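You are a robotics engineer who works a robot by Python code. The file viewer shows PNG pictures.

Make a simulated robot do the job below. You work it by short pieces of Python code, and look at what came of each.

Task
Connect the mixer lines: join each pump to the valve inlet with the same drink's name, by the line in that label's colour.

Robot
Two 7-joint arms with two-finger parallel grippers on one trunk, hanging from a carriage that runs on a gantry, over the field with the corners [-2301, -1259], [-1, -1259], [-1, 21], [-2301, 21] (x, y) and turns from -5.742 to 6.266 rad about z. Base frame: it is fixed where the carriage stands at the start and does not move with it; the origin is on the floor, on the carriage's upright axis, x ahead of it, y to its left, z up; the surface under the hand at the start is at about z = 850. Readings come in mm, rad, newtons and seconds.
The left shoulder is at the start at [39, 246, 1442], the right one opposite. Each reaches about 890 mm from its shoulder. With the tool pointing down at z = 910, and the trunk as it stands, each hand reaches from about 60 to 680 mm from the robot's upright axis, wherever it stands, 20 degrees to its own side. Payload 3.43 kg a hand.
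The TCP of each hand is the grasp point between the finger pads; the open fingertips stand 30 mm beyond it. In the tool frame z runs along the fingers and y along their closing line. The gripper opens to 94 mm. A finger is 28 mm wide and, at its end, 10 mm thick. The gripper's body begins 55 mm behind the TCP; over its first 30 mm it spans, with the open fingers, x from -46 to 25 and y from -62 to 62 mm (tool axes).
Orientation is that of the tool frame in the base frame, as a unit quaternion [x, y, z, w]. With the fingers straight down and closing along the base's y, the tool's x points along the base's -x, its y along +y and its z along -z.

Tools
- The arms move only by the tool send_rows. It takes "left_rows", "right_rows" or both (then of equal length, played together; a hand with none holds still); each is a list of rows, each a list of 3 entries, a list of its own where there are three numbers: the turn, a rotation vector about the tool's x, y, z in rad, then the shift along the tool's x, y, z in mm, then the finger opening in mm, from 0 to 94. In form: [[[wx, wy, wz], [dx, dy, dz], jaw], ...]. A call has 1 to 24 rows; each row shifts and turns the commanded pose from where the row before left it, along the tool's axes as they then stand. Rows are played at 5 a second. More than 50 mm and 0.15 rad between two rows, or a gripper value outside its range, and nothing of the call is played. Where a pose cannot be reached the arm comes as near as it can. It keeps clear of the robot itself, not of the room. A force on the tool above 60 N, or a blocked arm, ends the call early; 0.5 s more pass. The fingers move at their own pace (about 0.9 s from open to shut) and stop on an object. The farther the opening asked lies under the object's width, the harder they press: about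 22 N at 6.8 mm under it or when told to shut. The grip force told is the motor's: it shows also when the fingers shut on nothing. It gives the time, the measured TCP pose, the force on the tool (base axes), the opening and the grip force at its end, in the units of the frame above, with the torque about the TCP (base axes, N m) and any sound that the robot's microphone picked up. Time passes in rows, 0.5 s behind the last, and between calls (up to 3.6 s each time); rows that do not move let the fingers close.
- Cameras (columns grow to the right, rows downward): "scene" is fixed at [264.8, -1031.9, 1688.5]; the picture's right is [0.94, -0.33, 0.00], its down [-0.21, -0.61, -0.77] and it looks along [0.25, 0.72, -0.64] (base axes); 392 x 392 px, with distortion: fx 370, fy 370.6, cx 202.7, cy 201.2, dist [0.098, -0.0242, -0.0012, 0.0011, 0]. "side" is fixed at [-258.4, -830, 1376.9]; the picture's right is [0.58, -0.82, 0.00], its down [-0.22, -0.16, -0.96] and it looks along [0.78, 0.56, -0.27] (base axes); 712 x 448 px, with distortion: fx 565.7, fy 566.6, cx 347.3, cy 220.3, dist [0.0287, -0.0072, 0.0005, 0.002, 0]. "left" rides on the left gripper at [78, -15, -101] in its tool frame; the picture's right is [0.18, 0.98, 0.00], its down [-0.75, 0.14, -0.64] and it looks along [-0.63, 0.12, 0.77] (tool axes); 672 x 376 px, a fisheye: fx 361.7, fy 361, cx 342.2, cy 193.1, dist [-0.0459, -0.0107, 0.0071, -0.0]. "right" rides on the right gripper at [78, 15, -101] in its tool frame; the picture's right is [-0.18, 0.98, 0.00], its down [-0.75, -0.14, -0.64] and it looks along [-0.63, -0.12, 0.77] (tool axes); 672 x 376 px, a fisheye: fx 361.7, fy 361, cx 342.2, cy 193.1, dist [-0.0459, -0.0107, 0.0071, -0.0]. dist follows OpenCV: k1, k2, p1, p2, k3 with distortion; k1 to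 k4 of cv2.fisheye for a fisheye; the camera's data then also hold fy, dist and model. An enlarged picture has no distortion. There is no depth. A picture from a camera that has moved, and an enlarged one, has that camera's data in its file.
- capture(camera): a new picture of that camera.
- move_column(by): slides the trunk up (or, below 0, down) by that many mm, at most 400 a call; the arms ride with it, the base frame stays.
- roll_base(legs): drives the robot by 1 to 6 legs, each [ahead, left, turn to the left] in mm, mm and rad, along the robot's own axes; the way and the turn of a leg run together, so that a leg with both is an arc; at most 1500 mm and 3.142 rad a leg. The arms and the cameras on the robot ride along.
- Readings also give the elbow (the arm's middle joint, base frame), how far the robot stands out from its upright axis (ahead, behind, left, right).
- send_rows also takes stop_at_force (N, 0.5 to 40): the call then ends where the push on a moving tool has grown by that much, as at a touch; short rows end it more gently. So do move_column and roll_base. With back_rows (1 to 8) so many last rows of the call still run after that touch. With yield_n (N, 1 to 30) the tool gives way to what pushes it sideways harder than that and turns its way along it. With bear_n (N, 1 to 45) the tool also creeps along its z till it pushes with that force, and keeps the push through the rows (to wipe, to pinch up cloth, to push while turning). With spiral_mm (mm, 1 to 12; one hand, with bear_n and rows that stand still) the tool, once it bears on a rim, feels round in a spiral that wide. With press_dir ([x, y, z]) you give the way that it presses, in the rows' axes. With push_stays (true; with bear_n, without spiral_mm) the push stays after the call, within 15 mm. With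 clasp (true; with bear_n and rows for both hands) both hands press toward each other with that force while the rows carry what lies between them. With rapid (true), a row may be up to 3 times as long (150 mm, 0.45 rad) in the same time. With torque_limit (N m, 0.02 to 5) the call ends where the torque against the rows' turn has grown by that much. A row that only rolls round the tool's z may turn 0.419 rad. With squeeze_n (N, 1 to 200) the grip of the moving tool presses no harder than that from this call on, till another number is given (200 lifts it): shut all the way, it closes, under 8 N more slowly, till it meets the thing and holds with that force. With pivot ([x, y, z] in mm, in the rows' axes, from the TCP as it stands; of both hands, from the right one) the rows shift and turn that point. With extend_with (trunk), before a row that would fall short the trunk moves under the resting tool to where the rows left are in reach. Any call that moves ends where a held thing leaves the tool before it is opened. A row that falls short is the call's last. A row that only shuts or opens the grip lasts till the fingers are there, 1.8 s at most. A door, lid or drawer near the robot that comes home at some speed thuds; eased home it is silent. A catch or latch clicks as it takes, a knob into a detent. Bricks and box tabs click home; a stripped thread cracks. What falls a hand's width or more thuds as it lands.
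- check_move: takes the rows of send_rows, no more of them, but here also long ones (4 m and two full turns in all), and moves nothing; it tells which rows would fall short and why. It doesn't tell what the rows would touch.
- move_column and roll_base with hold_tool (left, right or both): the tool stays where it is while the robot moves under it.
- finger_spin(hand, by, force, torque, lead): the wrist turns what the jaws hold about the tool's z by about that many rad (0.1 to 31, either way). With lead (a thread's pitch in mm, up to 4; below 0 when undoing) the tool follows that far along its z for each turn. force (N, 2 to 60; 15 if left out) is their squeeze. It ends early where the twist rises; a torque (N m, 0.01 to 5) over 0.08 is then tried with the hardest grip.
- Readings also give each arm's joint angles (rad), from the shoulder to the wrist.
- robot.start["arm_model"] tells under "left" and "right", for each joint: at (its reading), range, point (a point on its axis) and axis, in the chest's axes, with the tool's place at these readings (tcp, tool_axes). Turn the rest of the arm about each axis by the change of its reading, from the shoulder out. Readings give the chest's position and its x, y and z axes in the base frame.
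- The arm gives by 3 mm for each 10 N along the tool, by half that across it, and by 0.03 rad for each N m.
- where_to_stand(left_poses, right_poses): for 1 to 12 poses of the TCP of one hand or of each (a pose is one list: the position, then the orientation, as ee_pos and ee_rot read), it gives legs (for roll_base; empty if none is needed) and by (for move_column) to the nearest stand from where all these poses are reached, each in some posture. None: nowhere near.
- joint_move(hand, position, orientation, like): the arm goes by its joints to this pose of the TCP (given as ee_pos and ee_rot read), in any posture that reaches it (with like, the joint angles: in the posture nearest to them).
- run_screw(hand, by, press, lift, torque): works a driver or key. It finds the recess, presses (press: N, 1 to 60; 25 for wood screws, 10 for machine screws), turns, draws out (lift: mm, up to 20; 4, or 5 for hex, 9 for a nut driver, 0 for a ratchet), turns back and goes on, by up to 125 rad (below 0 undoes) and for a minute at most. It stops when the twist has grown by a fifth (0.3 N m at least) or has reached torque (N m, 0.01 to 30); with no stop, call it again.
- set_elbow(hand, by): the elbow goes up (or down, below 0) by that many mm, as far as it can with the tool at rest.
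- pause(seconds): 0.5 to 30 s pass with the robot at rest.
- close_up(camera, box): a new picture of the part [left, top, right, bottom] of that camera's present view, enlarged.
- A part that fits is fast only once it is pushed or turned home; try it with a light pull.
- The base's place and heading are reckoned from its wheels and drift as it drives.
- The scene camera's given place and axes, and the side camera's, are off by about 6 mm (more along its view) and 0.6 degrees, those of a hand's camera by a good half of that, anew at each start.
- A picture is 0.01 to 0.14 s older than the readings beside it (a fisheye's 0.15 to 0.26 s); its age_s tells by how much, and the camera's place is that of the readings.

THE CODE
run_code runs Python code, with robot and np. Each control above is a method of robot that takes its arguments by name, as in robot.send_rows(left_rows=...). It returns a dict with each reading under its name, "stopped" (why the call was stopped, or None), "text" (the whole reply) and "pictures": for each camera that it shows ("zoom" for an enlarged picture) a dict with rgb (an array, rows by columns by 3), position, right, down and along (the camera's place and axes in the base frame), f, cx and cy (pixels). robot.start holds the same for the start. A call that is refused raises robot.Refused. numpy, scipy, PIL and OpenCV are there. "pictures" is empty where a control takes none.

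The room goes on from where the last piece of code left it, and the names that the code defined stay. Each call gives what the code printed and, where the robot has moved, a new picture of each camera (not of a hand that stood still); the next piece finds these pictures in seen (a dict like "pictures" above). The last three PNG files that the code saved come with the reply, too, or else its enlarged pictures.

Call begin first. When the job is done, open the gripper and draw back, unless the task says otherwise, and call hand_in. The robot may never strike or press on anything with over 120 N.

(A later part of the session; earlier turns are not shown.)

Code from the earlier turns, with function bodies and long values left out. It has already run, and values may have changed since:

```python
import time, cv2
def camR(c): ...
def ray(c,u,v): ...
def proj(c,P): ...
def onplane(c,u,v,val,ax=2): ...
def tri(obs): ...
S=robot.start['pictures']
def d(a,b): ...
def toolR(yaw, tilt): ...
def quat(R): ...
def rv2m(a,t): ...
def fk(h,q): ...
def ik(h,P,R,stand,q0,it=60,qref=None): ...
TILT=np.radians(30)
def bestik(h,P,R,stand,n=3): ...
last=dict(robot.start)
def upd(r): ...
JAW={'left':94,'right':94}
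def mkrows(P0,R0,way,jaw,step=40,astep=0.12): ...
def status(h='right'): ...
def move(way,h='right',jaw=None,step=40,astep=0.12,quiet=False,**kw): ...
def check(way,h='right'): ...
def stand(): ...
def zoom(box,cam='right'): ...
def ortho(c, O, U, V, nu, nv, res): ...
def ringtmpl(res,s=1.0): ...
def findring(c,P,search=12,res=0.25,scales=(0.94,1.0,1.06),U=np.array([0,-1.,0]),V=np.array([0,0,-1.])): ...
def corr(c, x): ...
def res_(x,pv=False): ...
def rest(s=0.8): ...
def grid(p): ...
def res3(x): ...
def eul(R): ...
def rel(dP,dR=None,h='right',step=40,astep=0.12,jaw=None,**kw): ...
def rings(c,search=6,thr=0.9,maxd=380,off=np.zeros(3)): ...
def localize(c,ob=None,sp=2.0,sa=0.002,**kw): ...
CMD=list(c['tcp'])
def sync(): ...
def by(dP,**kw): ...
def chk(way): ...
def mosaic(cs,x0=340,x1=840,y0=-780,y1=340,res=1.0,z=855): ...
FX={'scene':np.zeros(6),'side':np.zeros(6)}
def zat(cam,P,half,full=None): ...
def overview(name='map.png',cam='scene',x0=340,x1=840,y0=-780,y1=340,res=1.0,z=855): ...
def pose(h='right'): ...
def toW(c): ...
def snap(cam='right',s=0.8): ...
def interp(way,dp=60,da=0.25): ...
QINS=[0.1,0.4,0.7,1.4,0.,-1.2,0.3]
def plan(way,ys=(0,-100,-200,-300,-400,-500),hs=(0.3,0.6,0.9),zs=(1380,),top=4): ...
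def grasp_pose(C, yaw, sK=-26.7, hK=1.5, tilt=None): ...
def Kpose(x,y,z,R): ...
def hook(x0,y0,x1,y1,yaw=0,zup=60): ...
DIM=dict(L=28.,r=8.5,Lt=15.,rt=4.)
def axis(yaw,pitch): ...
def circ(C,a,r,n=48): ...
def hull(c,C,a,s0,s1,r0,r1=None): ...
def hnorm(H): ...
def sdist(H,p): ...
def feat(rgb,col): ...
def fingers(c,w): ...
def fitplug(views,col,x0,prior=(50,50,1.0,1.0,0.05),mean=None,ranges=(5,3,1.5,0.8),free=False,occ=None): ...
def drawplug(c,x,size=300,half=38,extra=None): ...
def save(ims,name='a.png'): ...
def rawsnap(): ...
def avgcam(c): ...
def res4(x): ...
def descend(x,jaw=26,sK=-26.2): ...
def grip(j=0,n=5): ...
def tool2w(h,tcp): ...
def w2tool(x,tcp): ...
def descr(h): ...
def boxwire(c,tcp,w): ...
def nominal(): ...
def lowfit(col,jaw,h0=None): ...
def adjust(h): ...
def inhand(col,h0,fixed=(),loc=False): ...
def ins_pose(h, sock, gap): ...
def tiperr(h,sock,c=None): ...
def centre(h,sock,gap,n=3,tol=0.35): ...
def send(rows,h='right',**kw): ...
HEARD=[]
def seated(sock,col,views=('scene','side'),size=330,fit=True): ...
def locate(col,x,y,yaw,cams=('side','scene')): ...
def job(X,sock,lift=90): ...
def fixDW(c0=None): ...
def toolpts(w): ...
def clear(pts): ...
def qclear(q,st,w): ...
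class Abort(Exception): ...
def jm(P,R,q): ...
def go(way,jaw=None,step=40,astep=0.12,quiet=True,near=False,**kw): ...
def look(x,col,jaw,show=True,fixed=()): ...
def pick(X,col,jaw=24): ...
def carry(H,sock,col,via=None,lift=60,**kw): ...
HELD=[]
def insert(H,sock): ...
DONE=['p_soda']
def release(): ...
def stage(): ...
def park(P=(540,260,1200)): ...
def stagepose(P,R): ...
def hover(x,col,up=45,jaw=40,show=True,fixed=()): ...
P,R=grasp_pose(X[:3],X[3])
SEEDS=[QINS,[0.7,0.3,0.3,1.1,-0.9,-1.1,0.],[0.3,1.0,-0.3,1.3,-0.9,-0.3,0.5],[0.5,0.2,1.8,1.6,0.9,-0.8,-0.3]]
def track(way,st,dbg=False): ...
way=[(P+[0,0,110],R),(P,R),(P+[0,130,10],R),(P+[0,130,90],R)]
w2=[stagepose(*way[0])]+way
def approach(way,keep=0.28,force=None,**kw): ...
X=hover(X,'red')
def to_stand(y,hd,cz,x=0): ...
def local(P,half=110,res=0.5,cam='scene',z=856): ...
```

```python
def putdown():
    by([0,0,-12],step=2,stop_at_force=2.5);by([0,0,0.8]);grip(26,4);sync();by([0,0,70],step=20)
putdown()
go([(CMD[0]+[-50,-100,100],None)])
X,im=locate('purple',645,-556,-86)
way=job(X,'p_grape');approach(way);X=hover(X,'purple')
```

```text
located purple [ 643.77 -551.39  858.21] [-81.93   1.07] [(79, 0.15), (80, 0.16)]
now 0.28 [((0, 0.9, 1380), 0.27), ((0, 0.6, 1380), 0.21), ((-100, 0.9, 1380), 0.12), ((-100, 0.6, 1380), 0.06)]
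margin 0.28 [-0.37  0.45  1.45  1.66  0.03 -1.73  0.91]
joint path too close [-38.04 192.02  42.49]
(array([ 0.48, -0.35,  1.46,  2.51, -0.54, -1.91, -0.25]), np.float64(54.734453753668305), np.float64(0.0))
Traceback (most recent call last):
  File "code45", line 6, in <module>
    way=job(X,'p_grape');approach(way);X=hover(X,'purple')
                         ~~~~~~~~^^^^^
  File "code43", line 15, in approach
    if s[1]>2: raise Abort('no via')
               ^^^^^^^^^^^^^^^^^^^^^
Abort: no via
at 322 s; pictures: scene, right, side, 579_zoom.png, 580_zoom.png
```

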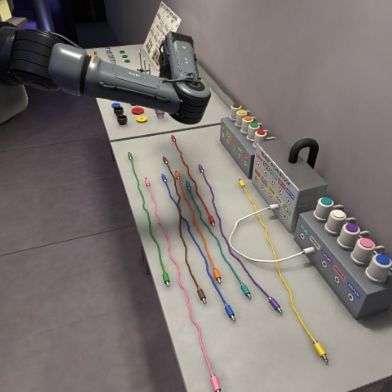

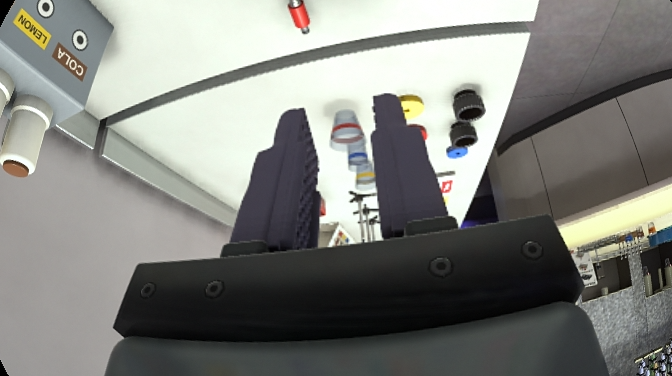

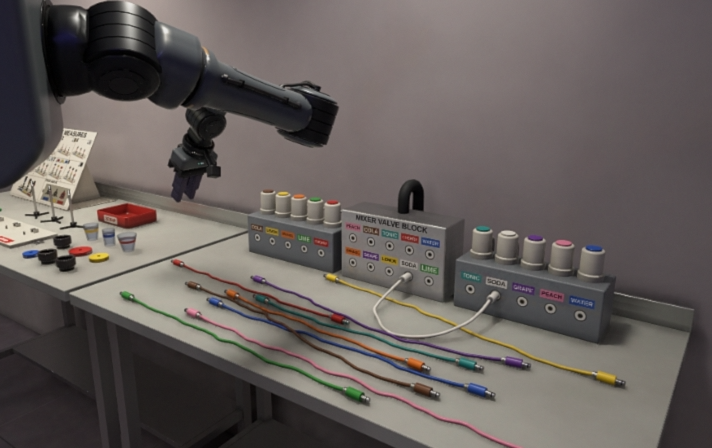

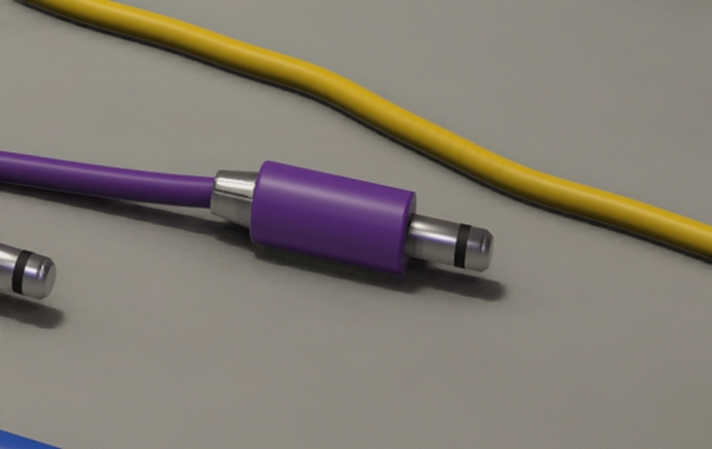

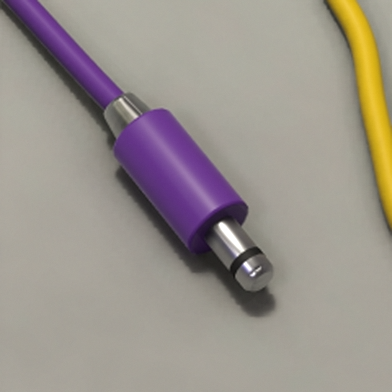

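```python
def fkW(q,st):
    p,r,_,_=fk('right',q);B=rv2m([0,0,1],st[2]);return B@p+[st[0],st[1],st[3]],B@r
def segok(qa,qb,st):
    ts=np.linspace(0,1,9);cl=np.min([qclear(qa+(qb-qa)*t,st,JAW['right']) for t in ts],0)
    Pa,Pb=fkW(qa,st)[0],fkW(qb,st)[0];bul=max(np.linalg.norm(fkW(qa+(qb-qa)*t,st)[0]-(Pa+(Pb-Pa)*t)) for t in ts)
    return cl[0]>60 and cl[1]>115 and cl[2]>90 and bul<110
def transit(P,R,q):
    st=stand();qa=np.array(last['right_joint angles']);q=np.array(q);P=np.array(P,float)
    e0,e1=np.radians(eul(CMD[1])),np.radians(eul(R))
    for n in (1,2,3,4,5):
        for dx,dz,dt in [(0,0,0),(40,0,0.15),(60,30,0.3),(-40,20,0.2),(100,0,0.3),(0,60,0.5)][:1 if n==1 else 6]:
            W=[];qp=qa;good=True
            for i in range(1,n+1):
                t=i/n;b=np.sin(np.pi*t)
                if i<n:
                    Pt=CMD[0]+(P-CMD[0])*t+b*np.array([dx,0,dz]);e=e0+(e1-e0)*t;Rt=toolR(e[0],e[1]+b*dt);qt=qa+(q-qa)*t
                    qi,err,mg,pts=ik('right',Pt,Rt,st,qt,50,qref=qt)
                    if err>2 or mg<0.08 or np.hypot(*(pts[3][:2]-st[:2]))<215: good=False;break
                else: Pt,Rt,qi=P,R,q
                if not segok(qp,qi,st): good=False;break
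                W.append((Pt,Rt,qi));qp=qi
            if good:
                for w in W: jm(*w)
                return n
    raise Abort('no transit')
def approach(way,keep=0.25,force=None,**kw):
    stage();way=[stagepose(*way[0])]+list(way)
    m,q=track(way,stand())
    if m<keep or force:
        st=force or plan(way,**kw)[0]
        if force or track(way,(0,)+tuple(st))[0]>m+0.08: to_stand(*st)
        m,q=track(way,stand())
    if m<0.03: raise Abort('no plan')
    n=transit(way[0][0],way[0][1],q)
    t=chk(way[1:]);print('margin',round(m,2),q,'legs',n,t)
    if 'every row' not in t: raise Abort('reach')
    go([way[1]])
def park(P=(540,260,1200)):
    stage();st=stand();P=np.array([P[0],P[1]+min(0,st[1]+60)*0.6,P[2]]);R=toolR(0.7,np.radians(30))
    s=ik('right',P,R,st,[1.0,1.0,0.,1.2,0,-0.6,0.3]);transit(P,R,s[0]);rest(0.5)
approach(way);X=hover(X,'purple')
```

```text
posture differs 1.76
margin 0.28 [-0.37  0.45  1.45  1.66  0.03 -1.73  0.91] legs 3 every row is in reach
plug [ 644.82 -553.1   856.6 ] [-80.67  -0.78] [(75, 0.04)] moved [ 1.05 -1.71 -1.61]
at 333 s; pictures: scene, right, side, a.png
```

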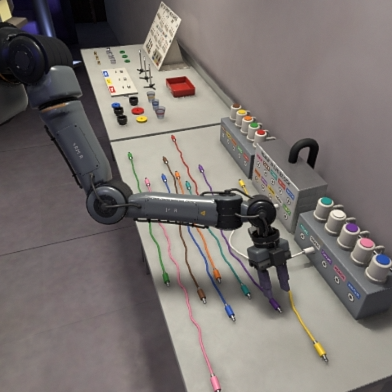

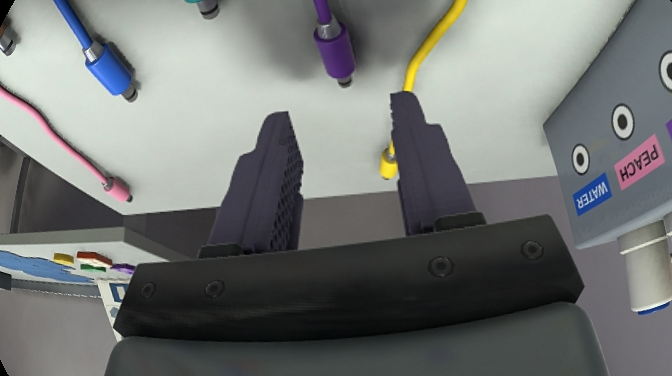

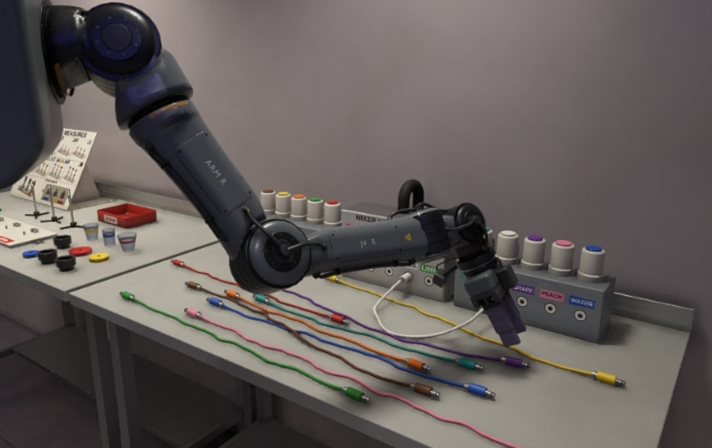

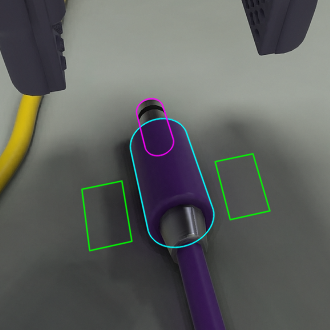

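```python
def insert(H,sock):
    e=centre(H,sock,4,n=4)
    if np.abs(e[1:]).max()>0.9: raise Abort('not centred')
    HEARD.clear();by([7,0,0],step=1.75,stop_at_force=5,near=True)
    if last['stopped']:
        e,x,c=tiperr(H,sock);print('early force',e,last['right_contact_force'])
        if e[0]<2.5: by([-5,0,0],step=2,near=True);raise Abort('rim')
    log=[];sidev=np.zeros(3)
    for i in range(10):
        F=np.array(last['right_contact_force']);dx=5 if i<2 else 2
        s=np.array([0,F[1],F[2]]);s=np.where(np.abs(s)>0.9,s,0)/6+[0,0,0.1*dx];s=np.clip(s,-0.8,0.8);sidev+=s
        by(s+[dx,0,0],step=1.8,stop_at_force=14,near=True);log.append(last['right_contact_force'])
        if any('snap' in s for s in HEARD) or log[-1][0]<-24: break
    sn=any('snap' in s for s in HEARD)
    if sn and log[-1][0]>-9: by([1.5,0,0],step=1.5,near=True)
    e,x,c=tiperr(H,sock);print('push',[l[0] for l in log],log[-1],'snap',sn,'depth',e)
    if not sn: raise Abort('no snap')
    f=last['right_contact_force'][0];by(np.array([(f-4)/2.7,0,0])-sidev*[0,0.5,0.8],step=1.5,near=True);rest(0.5)
    for i in range(5):
        if last['right_contact_force'][0]>4.5: break
        by([-0.8,0,0],step=1,near=True);rest(0.5)
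    e2,x,c=tiperr(H,sock);print('pull',last['right_contact_force'],'depth',e2)
    if e2[0]<e[0]-0.5 or last['right_contact_force'][0]<3.5: raise Abort('gave under pull')
    DONE.append(sock)
def finish(H,sock,col,dy=25,**kw):
    H=carry(H,sock,col,**kw);insert(H,sock);release();by([-25,dy,15],jaw=50)
    save(HELD+seated(sock,col,views=('scene',)))
H=pick(X,'purple');by([0,0,30],step=10)
finish(H,'p_grape','purple')
```

```text
touch True dev [ 0.92 -0.11  0.2 ] [-0.5, 0.1, 0.1]
low: shoulder ahead of K 28.2, side -0.8, above K 5.9, yaw 0.3 pitch 0.0 [(73, 0.04)]
low: shoulder ahead of K 27.2, side 0.7, above K 6.4, yaw 0.1 pitch -0.6 [(73, 0.03)]
low: shoulder ahead of K 27.3, side -0.5, above K 5.8, yaw 0.3 pitch 0.1 [(73, 0.04)]
t342 pos [ 642.8 -538.7  883.7] yaw/tilt/roll [-81.   30.1  -0.1] F [ 0.5 -0.2  0.1] w 14.4 g 21.9 stop None
drift [-0.53 -0.18 -0.34] 0.0 4 0.01
loc 3 0.01 [-0.24  0.21 -0.59] [-0.14 29.94  0.05]
held: shoulder ahead of K 27.4, side 0.2, above K 6.0, yaw 0.2 pitch 0.6 [(12, 0.04)]
 tip err [-12.15   1.01  -0.14] [0.1  0.53] 3 0.01
 tip err [-3.92 -0.12  0.  ] [0.1  0.46] 4 0.03
NOTE ['heard: snap']
push [-1.5, -2.7, -4.8, -8.8, -9.6, -11.7, -8.7] [-8.7, -1.0, -1.4] snap True depth [17.74  0.01 -1.64]
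pull [3.8, -2.6, -3.1] depth [17.65  0.02 -0.28]
seat p_grape [ 1.32  0.36 -0.34] [-0.64 -1.58] [(75, 0.05)] 6
at 373 s; pictures: scene, right, side, a.png
```

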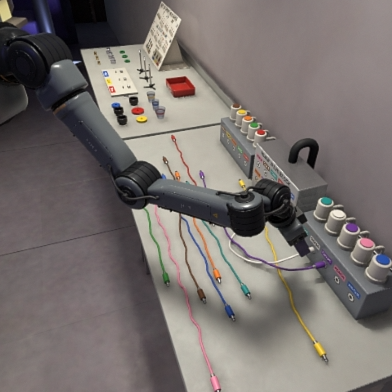

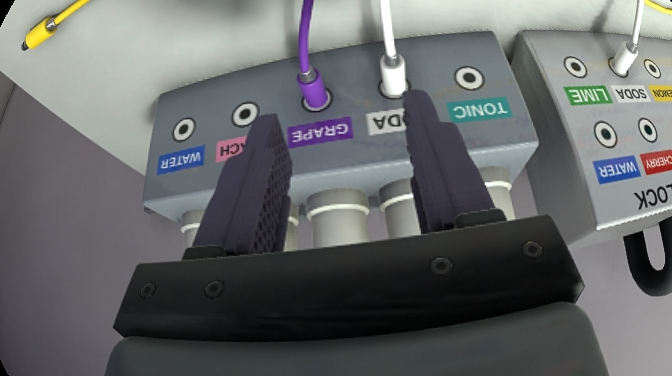

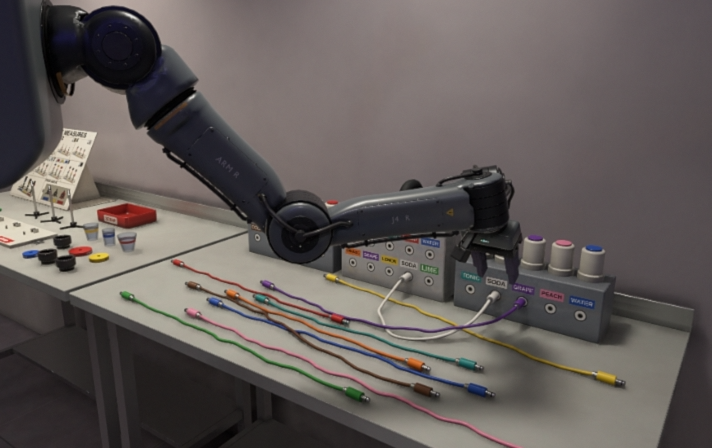

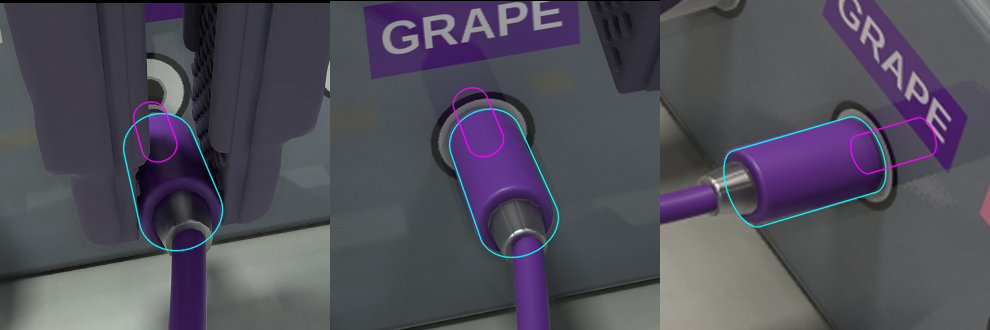

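```python
_fit0=fitplug
def fitplug(views,col,x0,**kw):
    DIM.update(L=27.7,r=8.0) if col=='white' else DIM.update(L=27.55,r=7.88)
    return _fit0(views,col,x0,**kw)
def lowfit(col,jaw,h0=None):
    c=snap(s=0.6);x=tool2w(h0 or nominal(),c['tcp']);z=zat('right',x[:3],36,c)
    x1,q=fitplug([z],col,x,prior=(50,50,0.9,1,.08),occ=jaw,ranges=(4,3,2,1,0.6,0.4));h=w2tool(x1,c['tcp']);print('low:',descr(h),q)
    return h,z,x1,q
def adjust(h):
    R=toolR(0,TILT);p=R@(h[0]-nominal()[0]);Rz=CMD[1]@R.T
    if abs(p[0])>0.8 or abs(p[1])>1.5: by(Rz@[p[0],p[1]*0.7,0]*[1,1,0]);return True
    return False
def column(dz):
    r=upd(robot.move_column(by=float(dz)))
    if r['stopped']: raise Abort(r['stopped'])
    CMD[0]=CMD[0]+[0,0,dz]
def hightransit(P,R,q):
    column(110);n=transit(np.array(P)+[0,0,110],R,q);column(-110);return n
def rowway(P,R):
    # straight rows, turning through the forward heading
    e0,e1=np.radians(eul(CMD[1])),np.radians(eul(R));out=[]
    for mid in ([],[(None,640)],[(None,690)]):
        w=[]
        if mid or abs(e1[0]-e0[0])>2.2:
            Pm=(CMD[0]+P)/2
            if mid: Pm[0]=mid[0][1];Pm[2]=min(Pm[2],1075)
            w=[(Pm,toolR((e0[0]+e1[0])/2,(e0[1]+e1[1])/2))]
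        out.append(w+[(np.array(P,float),R)])
    return out
def approach(way,keep=0.25,force=None,rows=True,**kw):
    stage();way=[stagepose(*way[0])]+list(way)
    m,q=track(way,stand())
    if m<keep or force:
        st=force or plan(way,**kw)[0]
        if force or track(way,(0,)+tuple(st))[0]>m+0.08: to_stand(*st)
        m,q=track(way,stand())
    if m<0.03: raise Abort('no plan')
    n='rows'
    for w in (rowway(*way[0]) if rows else []):
        if 'every row' in chk(w): go(w);break
    if np.linalg.norm(CMD[0]-way[0][0])>1 or 'every row' not in chk(way[1:]): n=hightransit(way[0][0],way[0][1],q)
    t=chk(way[1:]);print('margin',round(m,2),'legs',n,np.array(last['right_joint angles']),t)
    if 'every row' not in t: raise Abort('reach')
    go([way[1]])
def park():
    stage();st=stand();P=np.array([620,250+min(0,st[1]+60)*0.6,1130.]);R=toolR(0.5,np.radians(35))
    for w in rowway(P,R):
        if 'every row' in chk(w): go(w);break
    else: hightransit(P,R,ik('right',P,R,st,[1.0,1.0,0.,1.2,0,-0.6,0.3])[0])
    rest(0.5)
park();_=overview(y1=400)
```

```text
DEV [-4.2 -1.4  2.9] 0.4
at 381 s; pictures: scene, right, side, map.png
```

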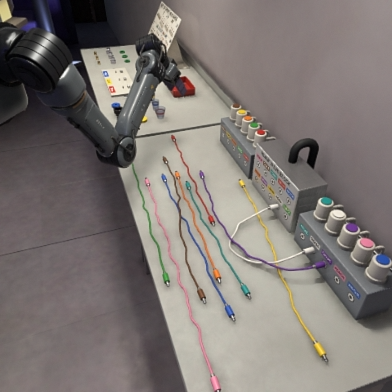

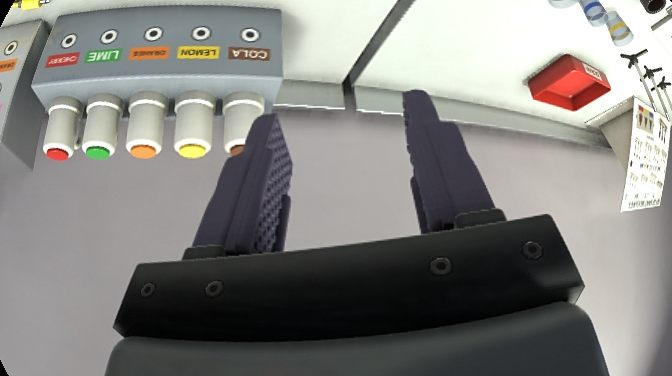

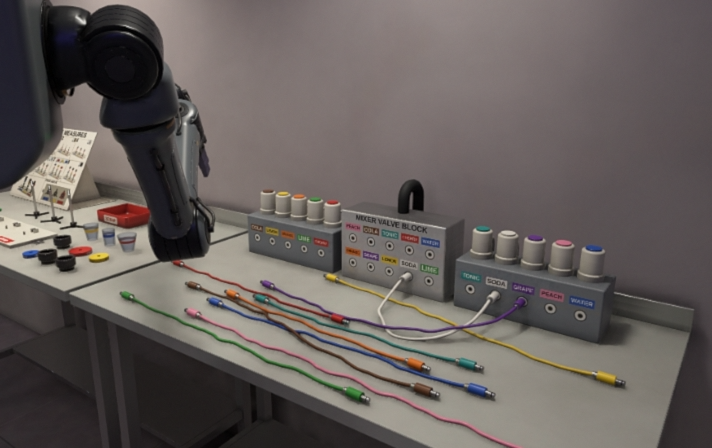

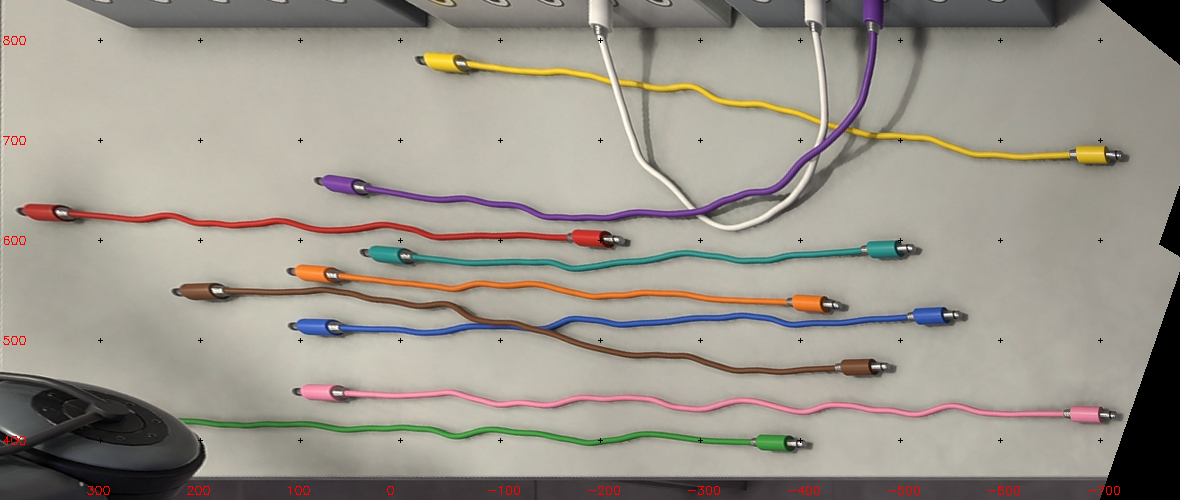

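```python
def job(X,sock,lift=90,hi=45):
    P,R=grasp_pose(X[:3],X[3]);Pi,Ri=ins_pose(nominal(),sock,0)
    return [(P+[0,0,110],R),(P+[0,0,45],R),(P,R),(P+[0,0,lift],R),(Pi+[-45,0,hi],Ri),(Pi+[-35,0,15],Ri),(Pi+[-15,0,0],Ri),(Pi+[18,0,0],Ri)]
X,im=locate('purple',656,50,80)
way=job(X,'v_grape',lift=110,hi=120);approach(way);X=hover(X,'purple',show=False)
H=pick(X,'purple');by([0,0,30],step=10)
finish(H,'v_grape','purple',via=way[3:6])
park();_=overview(y1=400)
```

```text
located purple [653.72  49.43 858.39] [80.33 -0.88] [(76, 0.1), (75, 0.19)]
now 0.16 [((-300, 0.9, 1380), 0.18), ((-200, 0.9, 1380), 0.16), ((-100, 0.3, 1380), 0.15), ((0, 0.9, 1380), 0.15)]
margin 0.16 legs 1 [ 0.02  1.87 -0.56  2.06 -0.43  0.08  1.5 ] every row is in reach
plug [653.09  51.47 858.18] [81.64 -0.11] [(75, 0.03)] moved [-0.63  2.04 -0.21]
touch True dev [0.61 0.59 0.5 ] [-0.8, 0.7, -0.4]
low: shoulder ahead of K 26.6, side 0.3, above K 7.2, yaw -0.2 pitch -0.5 [(73, 0.04)]
t399 pos [650.8  35.3 883.9] yaw/tilt/roll [81.7 30.3  0.3] F [-0.4 -0.4 -0.3] w 14.9 g 22.1 stop None
drift [ 0.8  -0.68  0.43] -0.08 5 0.02
loc 5 0.01 [0.71 0.25 0.75] [ 0.41 30.39 -0.04]
held: shoulder ahead of K 26.6, side 0.4, above K 7.2, yaw 0.3 pitch -0.1 [(15, 0.01)]
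 tip err [-11.27   0.74   0.84] [0.73 0.26] 5 0.01
 tip err [-3.99  0.01 -0.61] [-0.25  0.2 ] 4 0.01
 tip err [-3.93 -0.12  0.35] [-0.24  0.1 ] 4 0.01
 tip err [-3.99 -0.01  0.24] [-0.23  0.1 ] 4 0.02
NOTE ['heard: snap']
push [-3.7, -4.1, -7.4, -9.4, -10.0, -9.4] [-9.4, 0.8, 0.5] snap True depth [15.27  0.21 -0.11]
pull [5.9, 1.1, -4.0] depth [15.34  0.16 -0.02]
seat v_grape [ 0.37  0.33 -0.07] [-0.35 -0.74] [(75, 0.05)] 8
at 437 s; pictures: scene, right, side, a.png, map.png
```

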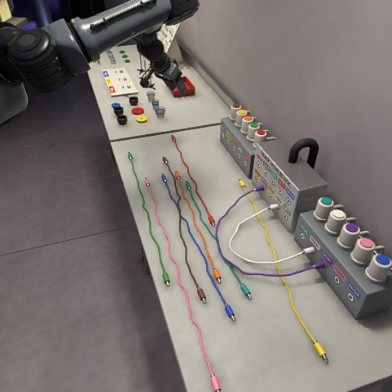

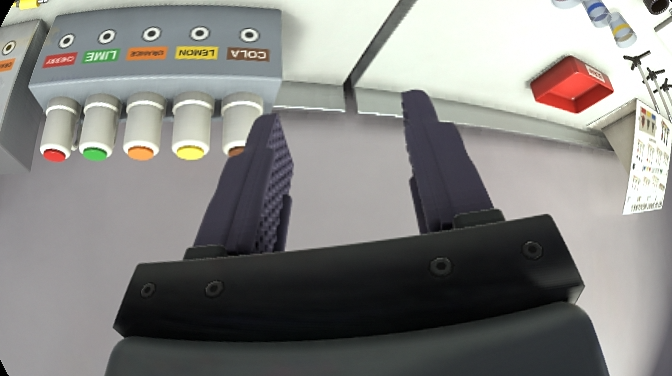

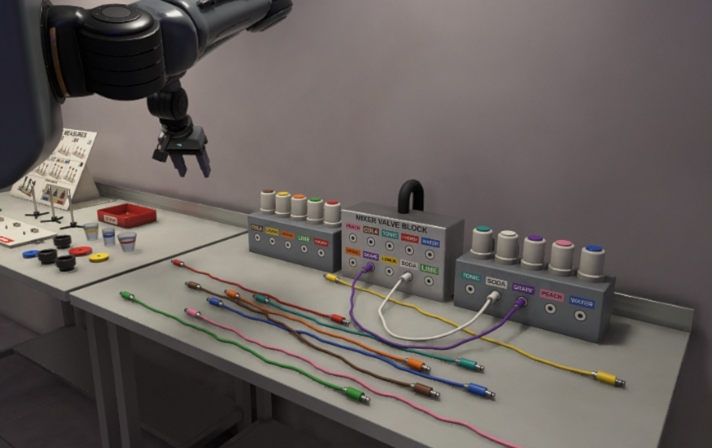

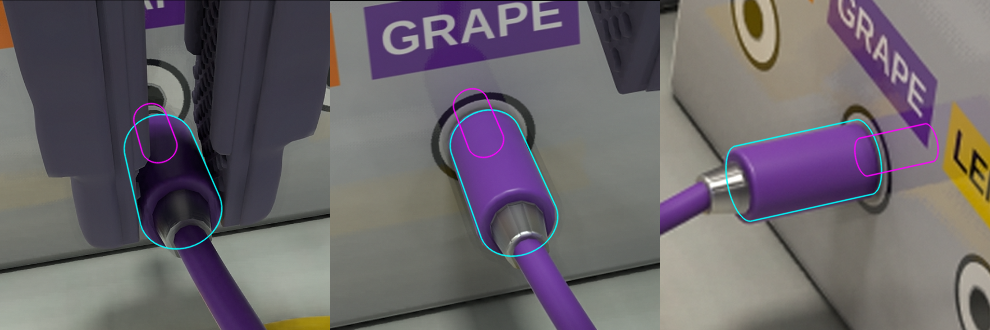

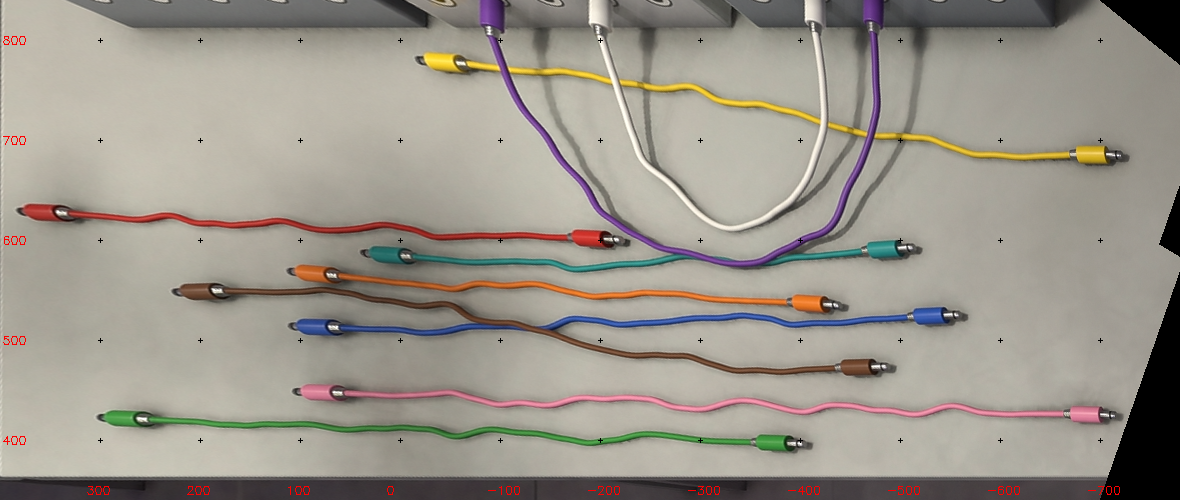

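```python
X,im=locate('red',602,-190,-91)
way=job(X,'v_cherry',lift=110,hi=50);approach(way);X=hover(X,'red',fixed=('scene',))
```

```text
located red [ 600.77 -196.43  858.28] [-94.18   1.18] [(79, 0.01), (79, 0.12)]
now -1.00 [((0, 0.3, 1380), -1.0), ((0, 0.6, 1380), -1.0), ((0, 0.9, 1380), -1.0), ((-100, 0.3, 1380), -1.0)]
Traceback (most recent call last):
  File "code50", line 2, in <module>
    way=job(X,'v_cherry',lift=110,hi=50);approach(way);X=hover(X,'red',fixed=('scene',))
                                         ~~~~~~~~^^^^^
  File "code48", line 37, in approach
    if m<0.03: raise Abort('no plan')
               ^^^^^^^^^^^^^^^^^^^^^^
Abort: no plan
at 437 s; pictures: 767_zoom.png, 768_zoom.png
```

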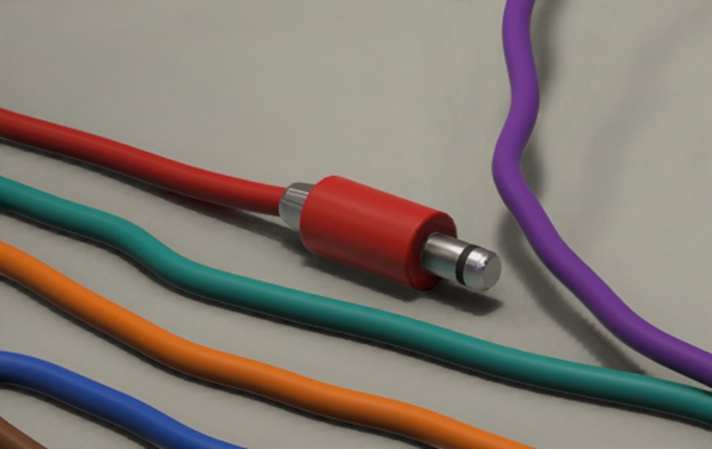

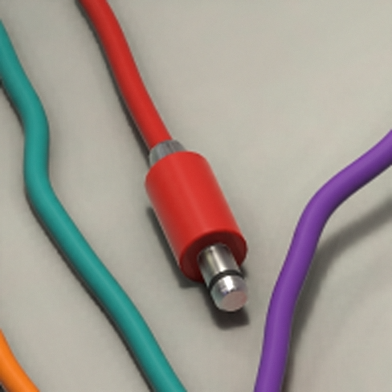

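```python
t0=time.time()
for lift in (110,60):
    way=job(X,'v_cherry',lift=lift,hi=30);way[0]=(way[2][0]+[0,0,lift],way[2][1])
    plan(way,ys=(0,-150,-300,-450),hs=(0.,0.3,0.6,0.9),zs=(1380,1470),top=6)
print(time.time()-t0)
track(way,stand(),True)[0]
```

```text
now -1.00 [((0, 0.3, 1470), 0.11), ((0, 0.9, 1470), 0.11), ((-150, 0.9, 1470), 0.07), ((0, 0.6, 1470), 0.06), ((0, 0.0, 1380), 0.04), ((-300, 0.9, 1470), 0.0)]
now 0.00 [((0, 0.3, 1470), 0.29), ((0, 0.9, 1470), 0.21), ((0, 0.6, 1470), 0.2), ((0, 0.0, 1380), 0.2), ((-150, 0.6, 1470), 0.14), ((-150, 0.9, 1470), 0.1)]
27.07027506828308
0 [ 787.48 -240.91  983.93] [ 0.19  0.3   1.23  1.52 -0.49 -1.35  0.13] 0.0 0.66
1 [ 754.48 -240.91  983.93] [ 0.18  0.21  1.29  1.64 -0.56 -1.39  0.14] 0.0 0.61
2 [ 734.48 -240.91  998.93] [ 0.22  0.16  1.35  1.74 -0.62 -1.45  0.13] 0.0 0.55
3 [ 724.48 -240.91 1013.93] [ 0.26  0.14  1.39  1.8  -0.64 -1.51  0.1 ] 0.0 0.5
4 [ 699.96 -228.91 1000.04] [-0.06  0.15  1.08  1.89 -0.35 -1.47  0.53] 0.0 0.54
5 [ 675.45 -216.91  986.15] [-0.29  0.28  0.79  1.93 -0.06 -1.56  0.93] 0.0 0.45
6 [ 650.94 -204.9   972.26] [-0.37  0.41  0.59  1.91  0.13 -1.71  1.3 ] 0.0 0.3
7 [ 626.42 -192.9   958.37] [-0.36  0.48  0.46  1.86  0.24 -1.87  1.6 ] 0.0 0.13
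8 [ 601.91 -180.89  944.48] [-0.31  0.49  0.39  1.8   0.31 -2.01  1.86] 3.5 0.0
0 [ 787.48 -240.91  983.93] [ 0.1   0.39  1.19  1.48 -0.81 -1.28  0.52] 0.0 0.66
1 [ 754.48 -240.91  983.93] [ 0.1   0.29  1.27  1.6  -0.87 -1.33  0.5 ] 0.0 0.59
2 [ 734.48 -240.91  998.93] [ 0.18  0.21  1.37  1.7  -0.91 -1.43  0.42] 0.0 0.55
3 [ 724.48 -240.91 1013.93] [ 0.26  0.17  1.42  1.77 -0.88 -1.51  0.3 ] 0.0 0.5
4 [ 699.96 -228.91 1000.04] [-0.06  0.16  1.11  1.88 -0.55 -1.47  0.7 ] 0.0 0.54
5 [ 675.45 -216.91  986.15] [-0.27  0.27  0.84  1.92 -0.26 -1.56  1.08] 0.0 0.45
6 [ 650.94 -204.9   972.26] [-0.35  0.38  0.64  1.91 -0.06 -1.71  1.41] 0.0 0.3
7 [ 626.42 -192.9   958.37] [-0.34  0.44  0.51  1.87  0.09 -1.87  1.68] 0.0 0.14
8 [ 601.91 -180.89  944.48] [-0.3   0.46  0.43  1.81  0.22 -2.01  1.91] 1.1 0.0
9 [ 601.91 -180.89  884.48] [-0.28  0.44  0.35  1.66  0.29 -1.86  1.91] 0.0 0.15
10 [ 601.91 -180.89  929.48] [-0.31  0.47  0.39  1.77  0.29 -1.98  1.88] 0.0 0.03
11 [ 601.91 -180.89  944.48] [-0.31  0.48  0.41  1.81  0.28 -2.01  1.88] 2.4 0.0
0 [ 787.48 -240.91  983.93] [-0.43  0.84  0.81  1.43 -1.03 -0.75  1.46] 0.0 0.44
1 [ 754.48 -240.91  983.93] [-0.46  0.73  0.89  1.56 -1.08 -0.82  1.47] 0.0 0.38
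2 [ 734.48 -240.91  998.93] [-0.5   0.7   0.95  1.66 -1.17 -0.84  1.54] 0.0 0.29
3 [ 724.48 -240.91 1013.93] [-0.56  0.73  0.98  1.72 -1.23 -0.81  1.64] 0.0 0.24
4 [ 699.96 -228.91 1000.04] [-0.51  0.71  0.87  1.79 -1.32 -1.04  2.09] 0.0 0.14
5 [ 675.45 -216.91  986.15] [-0.13  0.3   1.01  1.83 -1.2  -1.59  1.79] 0.0 0.27
6 [ 650.94 -204.9   972.26] [-0.22  0.29  0.82  1.88 -0.72 -1.74  1.82] 0.0 0.27
7 [ 626.42 -192.9   958.37] [-0.25  0.33  0.67  1.86 -0.38 -1.88  1.94] 0.0 0.13
8 [ 601.91 -180.89  944.48] [-0.25  0.37  0.54  1.81 -0.07 -2.01  2.07] 0.0 0.0
9 [ 601.91 -180.89  884.48] [-0.27  0.39  0.42  1.66  0.09 -1.86  2.04] 0.0 0.15
10 [ 601.91 -180.89  929.48] [-0.29  0.43  0.44  1.78  0.15 -1.97  1.96] 0.0 0.04
11 [ 601.91 -180.89  944.48] [-0.3   0.45  0.44  1.81  0.19 -2.01  1.93] 0.5 0.0
0 [ 787.48 -240.91  983.93] [ 0.45  0.23  1.21  1.5   0.65 -1.32 -1.07] 0.0 0.63
1 [ 754.48 -240.91  983.93] [ 0.39  0.16  1.22  1.63  0.68 -1.37 -1.09] 0.0 0.56
2 [ 734.48 -240.91  998.93] [ 0.33  0.14  1.17  1.73  0.72 -1.45 -1.07] 0.0 0.54
3 [ 724.48 -240.91 1013.93] [ 0.27  0.14  1.13  1.79  0.73 -1.51 -1.03] 0.0 0.5
4 [ 699.96 -228.91 1000.04] [ 0.03  0.17  0.86  1.84  0.93 -1.46 -0.58] 0.0 0.53
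5 [ 675.45 -216.91  986.15] [-0.28  0.4   0.53  1.86  0.99 -1.58  0.15] 0.0 0.43
6 [ 650.94 -204.9   972.26] [-0.41  0.58  0.35  1.86  0.87 -1.75  0.84] 0.0 0.25
7 [ 626.42 -192.9   958.37] [-0.39  0.63  0.28  1.83  0.71 -1.91  1.34] 0.0 0.1
8 [ 601.91 -180.89  944.48] [-0.33  0.57  0.29  1.79  0.55 -2.01  1.74] 13.7 0.0
at 437 s; pictures: none, as the robot has not moved
```

```python
def approach(way,keep=0.2,force=None,**kw):
    stage();way=list(way)
    m,q=track(way,stand())
    if m<keep or force:
        st=force or plan(way,**kw)[0]
        if force or track(way,(0,)+tuple(st))[0]>m+0.06: to_stand(*st)
        m,q=track(way,stand())
    if m<0.03: raise Abort('no plan')
    P0,R0=way[0];yw=np.radians(eul(R0)[0]);cands=[]
    for x,z,k in ((min(P0[0],620),1070,1),(min(max(P0[0],560),640),1050,0.6),(640,1050,0.3),(660,1050,0)):
        sp=(np.array([x,P0[1],z]),toolR(yw*k,TILT));ms,qs=track([sp]+way,stand());cands.append((min(ms,0.2),-len(cands),sp,qs))
    cands.sort(key=lambda a:a[:2],reverse=True);ms,_,sp,qs=cands[0]
    if ms<0.02: raise Abort('no staging')
    n='rows'
    for w in rowway(*sp):
        if 'every row' in chk(w): go(w);break
    if np.linalg.norm(CMD[0]-sp[0])>1 or 'every row' not in chk(way): n=hightransit(sp[0],sp[1],qs)
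    t=chk(way);print('margin',round(m,2),'legs',n,np.array(last['right_joint angles']),t)
    if 'every row' not in t: raise Abort('reach')
    go([way[0]])
def job(X,sock,lift=70,hi=40):
    P,R=grasp_pose(X[:3],X[3]);Pi,Ri=ins_pose(nominal(),sock,0)
    return [(P+[0,0,max(70,min(lift,100))],R),(P+[0,0,45],R),(P,R),(P+[0,0,lift],R),(Pi+[-45,0,hi],Ri),(Pi+[-35,0,15],Ri),(Pi+[-15,0,0],Ri),(Pi+[18,0,0],Ri)]
way=job(X,'v_cherry',lift=65,hi=30)
go([(np.array([560,150,1130.]),None)])
approach(way,force=(0,0.3,1470));X=hover(X,'red',fixed=('scene',))
```

```text
NOTE ['right hand out of reach, approached as far as the arm can: row 3 (row 3: joint 1, 7 at its end (1 is at the shoulder); short by 10.0 mm and 0.0 rad)']
Traceback (most recent call last):
  File "code52", line 25, in <module>
    go([(np.array([560,150,1130.]),None)])
    ~~^^^^^^^^^^^^^^^^^^^^^^^^^^^^^^^^^^^^
  File "code38", line 22, in go
    if st and 'changed by as much' not in st: raise Abort(st)
                                              ^^^^^^^^^^^^^^^
Abort: short
at 438 s; pictures: scene, right, side
```

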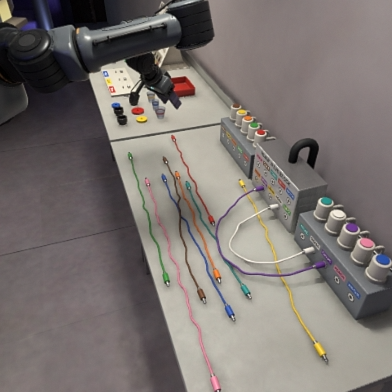

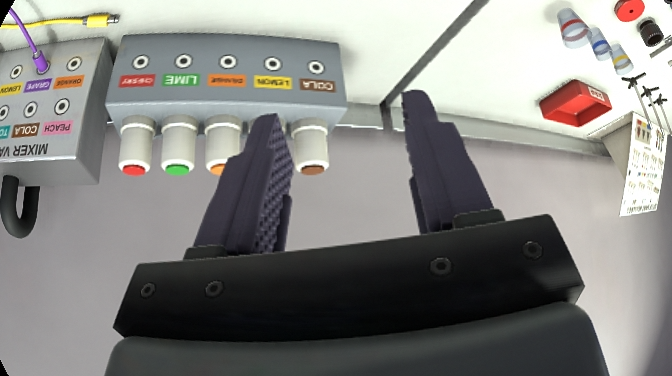

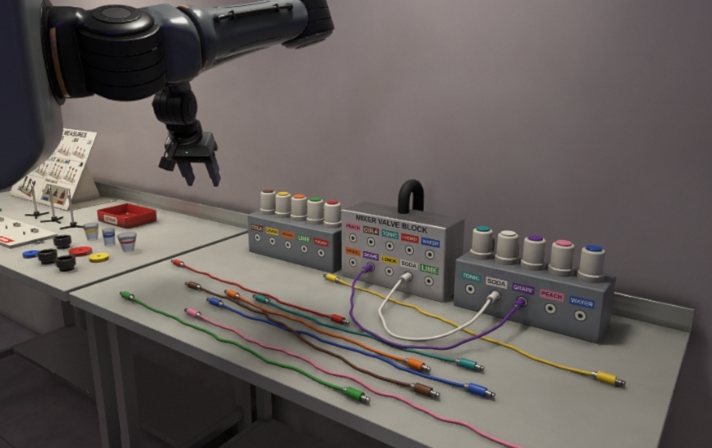

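```python
sync();approach(way,force=(0,0.3,1470));X=hover(X,'red',fixed=('scene',))
```

```text
stand [-2.6, -1.9, 0.299] [-2.8, 0.2, 1471.5] tcp [ 558.78 -187.49 1219.3 ]
Traceback (most recent call last):
  File "code53", line 1, in <module>
    sync();approach(way,force=(0,0.3,1470));X=hover(X,'red',fixed=('scene',))
           ~~~~~~~~^^^^^^^^^^^^^^^^^^^^^^^^
  File "code52", line 17, in approach
    if np.linalg.norm(CMD[0]-sp[0])>1 or 'every row' not in chk(way): n=hightransit(sp[0],sp[1],qs)
                                                                        ~~~~~~~~~~~^^^^^^^^^^^^^^^^
  File "code48", line 18, in hightransit
    column(110);n=transit(np.array(P)+[0,0,110],R,q);column(-110);return n
                  ~~~~~~~^^^^^^^^^^^^^^^^^^^^^^^^^^^
  File "code46", line 25, in transit
    raise Abort('no transit')
Abort: no transit
at 445 s; pictures: scene, right, left, side
```

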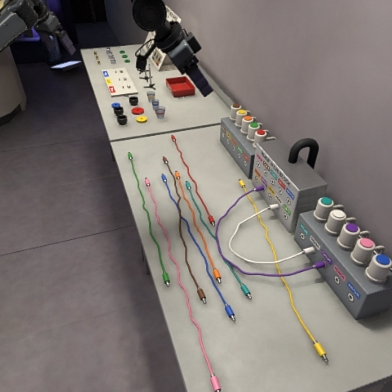

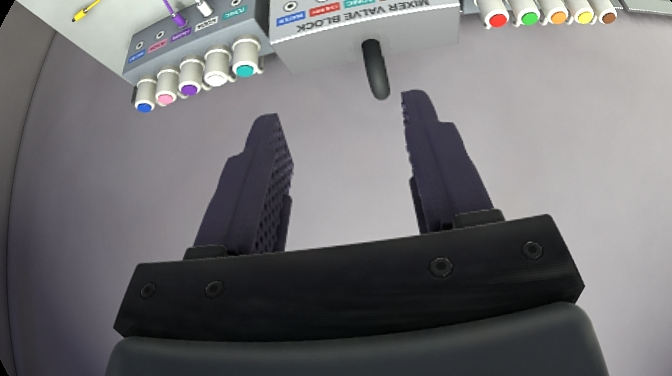

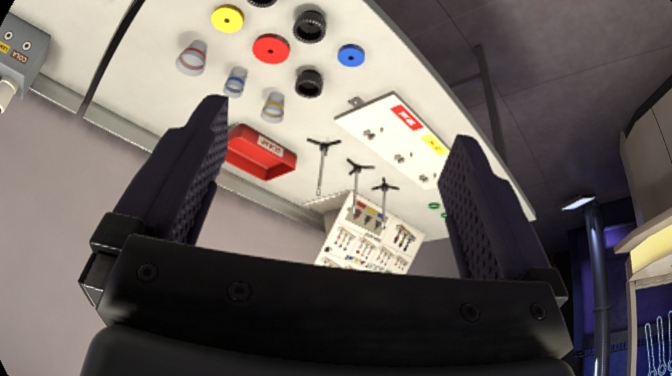

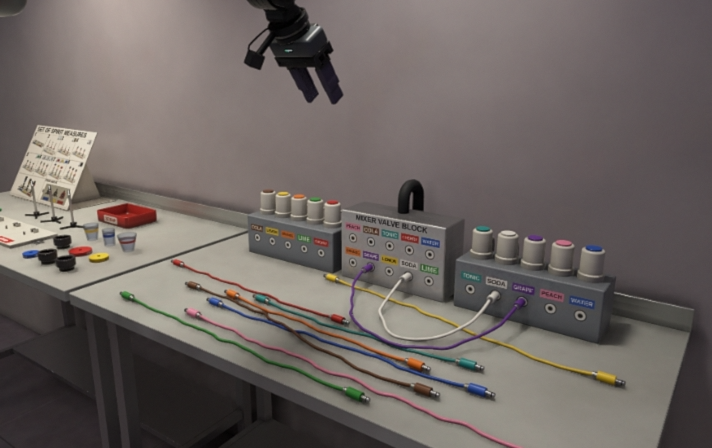

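```python
cs2=corr(S['side'],FX['side']);print('wall',onplane(cs2,690,331,850),onplane(cs2,620,312,850),onplane(cs2,225,221,850))
st=stand();qa=np.array(last['right_joint angles']);print(st,qa,CMD[0])
Pt=np.array([640,-180,1160.]);Rt=toolR(-0.5,TILT);s=ik('right',Pt,Rt,st,QINS);print(s[:3])
for t in np.linspace(0,1,9): print(qclear(qa+(s[0]-qa)*t,st,50),fkW(qa+(s[0]-qa)*t,st)[0])
```

```text
wall [ 981.82 -787.24  850.  ] [ 996.03 -657.56  850.  ] [997.49 568.61 850.  ]
(-2.8, 1.1, np.float64(0.297366687358114), 1578.3) [-1.15  2.07  1.    2.2  -1.22 -0.56  3.01] [ 558.78 -187.49 1329.3 ]
(array([ 0.25,  0.38, -0.31,  1.63,  0.39, -1.5 ,  0.69]), np.float64(3.6635662704162017e-13), np.float64(0.5088277027574735))
[360.45 445.96 349.92] [ 558.57 -186.88 1328.61]
[351.8  477.08 290.16] [ 613.55 -260.86 1359.48]
[351.87 490.44 254.7 ] [ 644.72 -342.12 1377.42]
[341.33 470.98 242.58] [ 653.36 -415.26 1370.34]
[309.14 432.63 245.72] [ 647.84 -461.51 1334.11]
[260.33 382.99 253.11] [ 639.37 -464.37 1276.15]
[211.95 333.   256.67] [ 636.18 -415.17 1214.08]
[180.97 287.41 256.03] [ 638.92 -316.15 1169.51]
[173.99 277.02 259.42] [ 640. -180. 1160.]
at 445 s; pictures: none, as the robot has not moved
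```

```python
def segok(qa,qb,st):
    ts=np.linspace(0,1,9);cl=np.min([qclear(qa+(qb-qa)*t,st,JAW['right']) for t in ts],0)
    Pa,Pb=fkW(qa,st)[0],fkW(qb,st)[0];bul=max(np.linalg.norm(fkW(qa+(qb-qa)*t,st)[0]-(Pa+(Pb-Pa)*t)) for t in ts)
    return (cl[0]>60 and cl[1]>115 and cl[2]>90 and bul<110) or (cl[0]>140 and cl[1]>200 and cl[2]>150 and min(Pa[2],Pb[2])>1150)
def hightransit(P,R,q):
    dz=min(110,last['trunk travel left (down, up)'][1]-5);column(dz)
    try: n=transit(np.array(P)+[0,0,dz],R,q)
    finally:
        if not last['stopped']: column(-dz)
    return n
transit(Pt,Rt,s[0]);column(-110)
approach(way);X=hover(X,'red',fixed=('scene',))
```

```text
margin 0.28 legs rows [ 0.38  0.52 -0.65  1.59  0.62 -1.78  1.16] every row is in reach
plug [ 600.46 -199.52  857.28] [-92.96   0.75] [(75, 0.03)] moved [-0.31 -3.09 -1.  ]
at 459 s; pictures: scene, right, left, side, a.png
```

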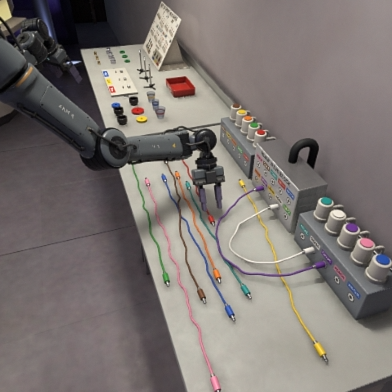

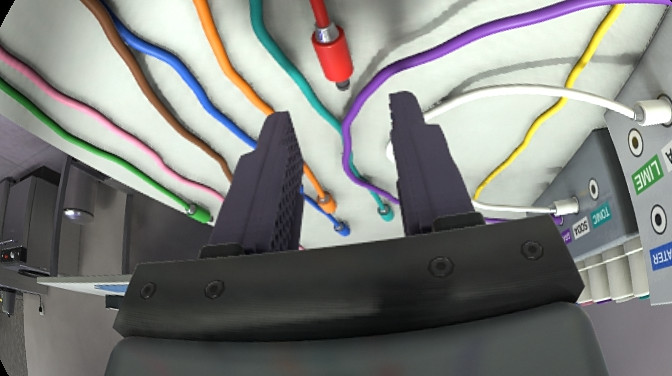

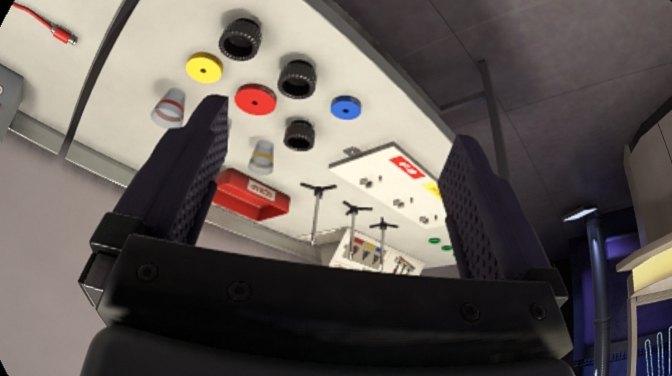

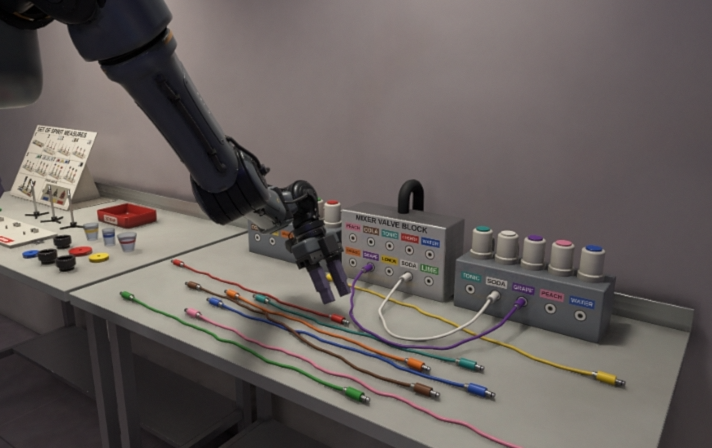

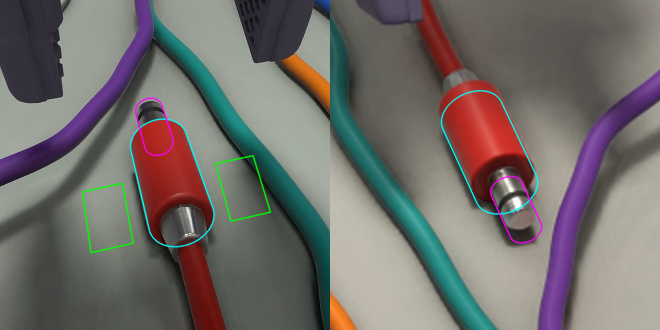

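```python
H=pick(X,'red',jaw=22);by([0,0,30],step=10)
finish(H,'v_cherry','red',via=way[3:6])
_=overview(y1=400)
```

```text
touch True dev [1.24 0.17 0.35] [0.1, -1.0, 0.4]
low: shoulder ahead of K 27.3, side 0.4, above K 7.0, yaw -0.1 pitch 0.4 [(68, 0.05)]
t467 pos [ 602.2 -183.1  884.2] yaw/tilt/roll [-93.1  29.9   0.2] F [-0.1  0.3  0.3] w 14.6 g 21.9 stop None
drift [-0.01 -0.56  0.6 ] -0.01 8 0.03
loc 8 0.03 [ 0.25  0.35 -0.08] [-0.06 29.62  0.04]
held: shoulder ahead of K 27.3, side 0.2, above K 7.0, yaw 0.0 pitch 0.3 [(14, 0.01)]
 tip err [-11.81   0.12  -0.15] [-0.   -0.06] 8 0.03
 tip err [-3.69 -0.53  0.43] [-0.   -0.02] 7 0.03
 tip err [-3.96  0.25 -0.69] [-0.01 -0.05] 7 0.02
 tip err [-4.08  0.23  0.22] [-0.   -0.03] 7 0.03
NOTE ['heard: snap']
push [-3.1, -4.7, -6.2, -8.2, -11.8, -13.6, -10.3] [-10.3, 0.2, 0.8] snap True depth [16.55 -0.02 -1.85]
pull [5.5, -0.2, -6.0] depth [16.41 -0.04  0.22]
seat v_cherry [ 1.14  0.41 -0.05] [-0.39 -0.79] [(75, 0.05)] 6
at 499 s; pictures: scene, right, side, a.png, map.png
```

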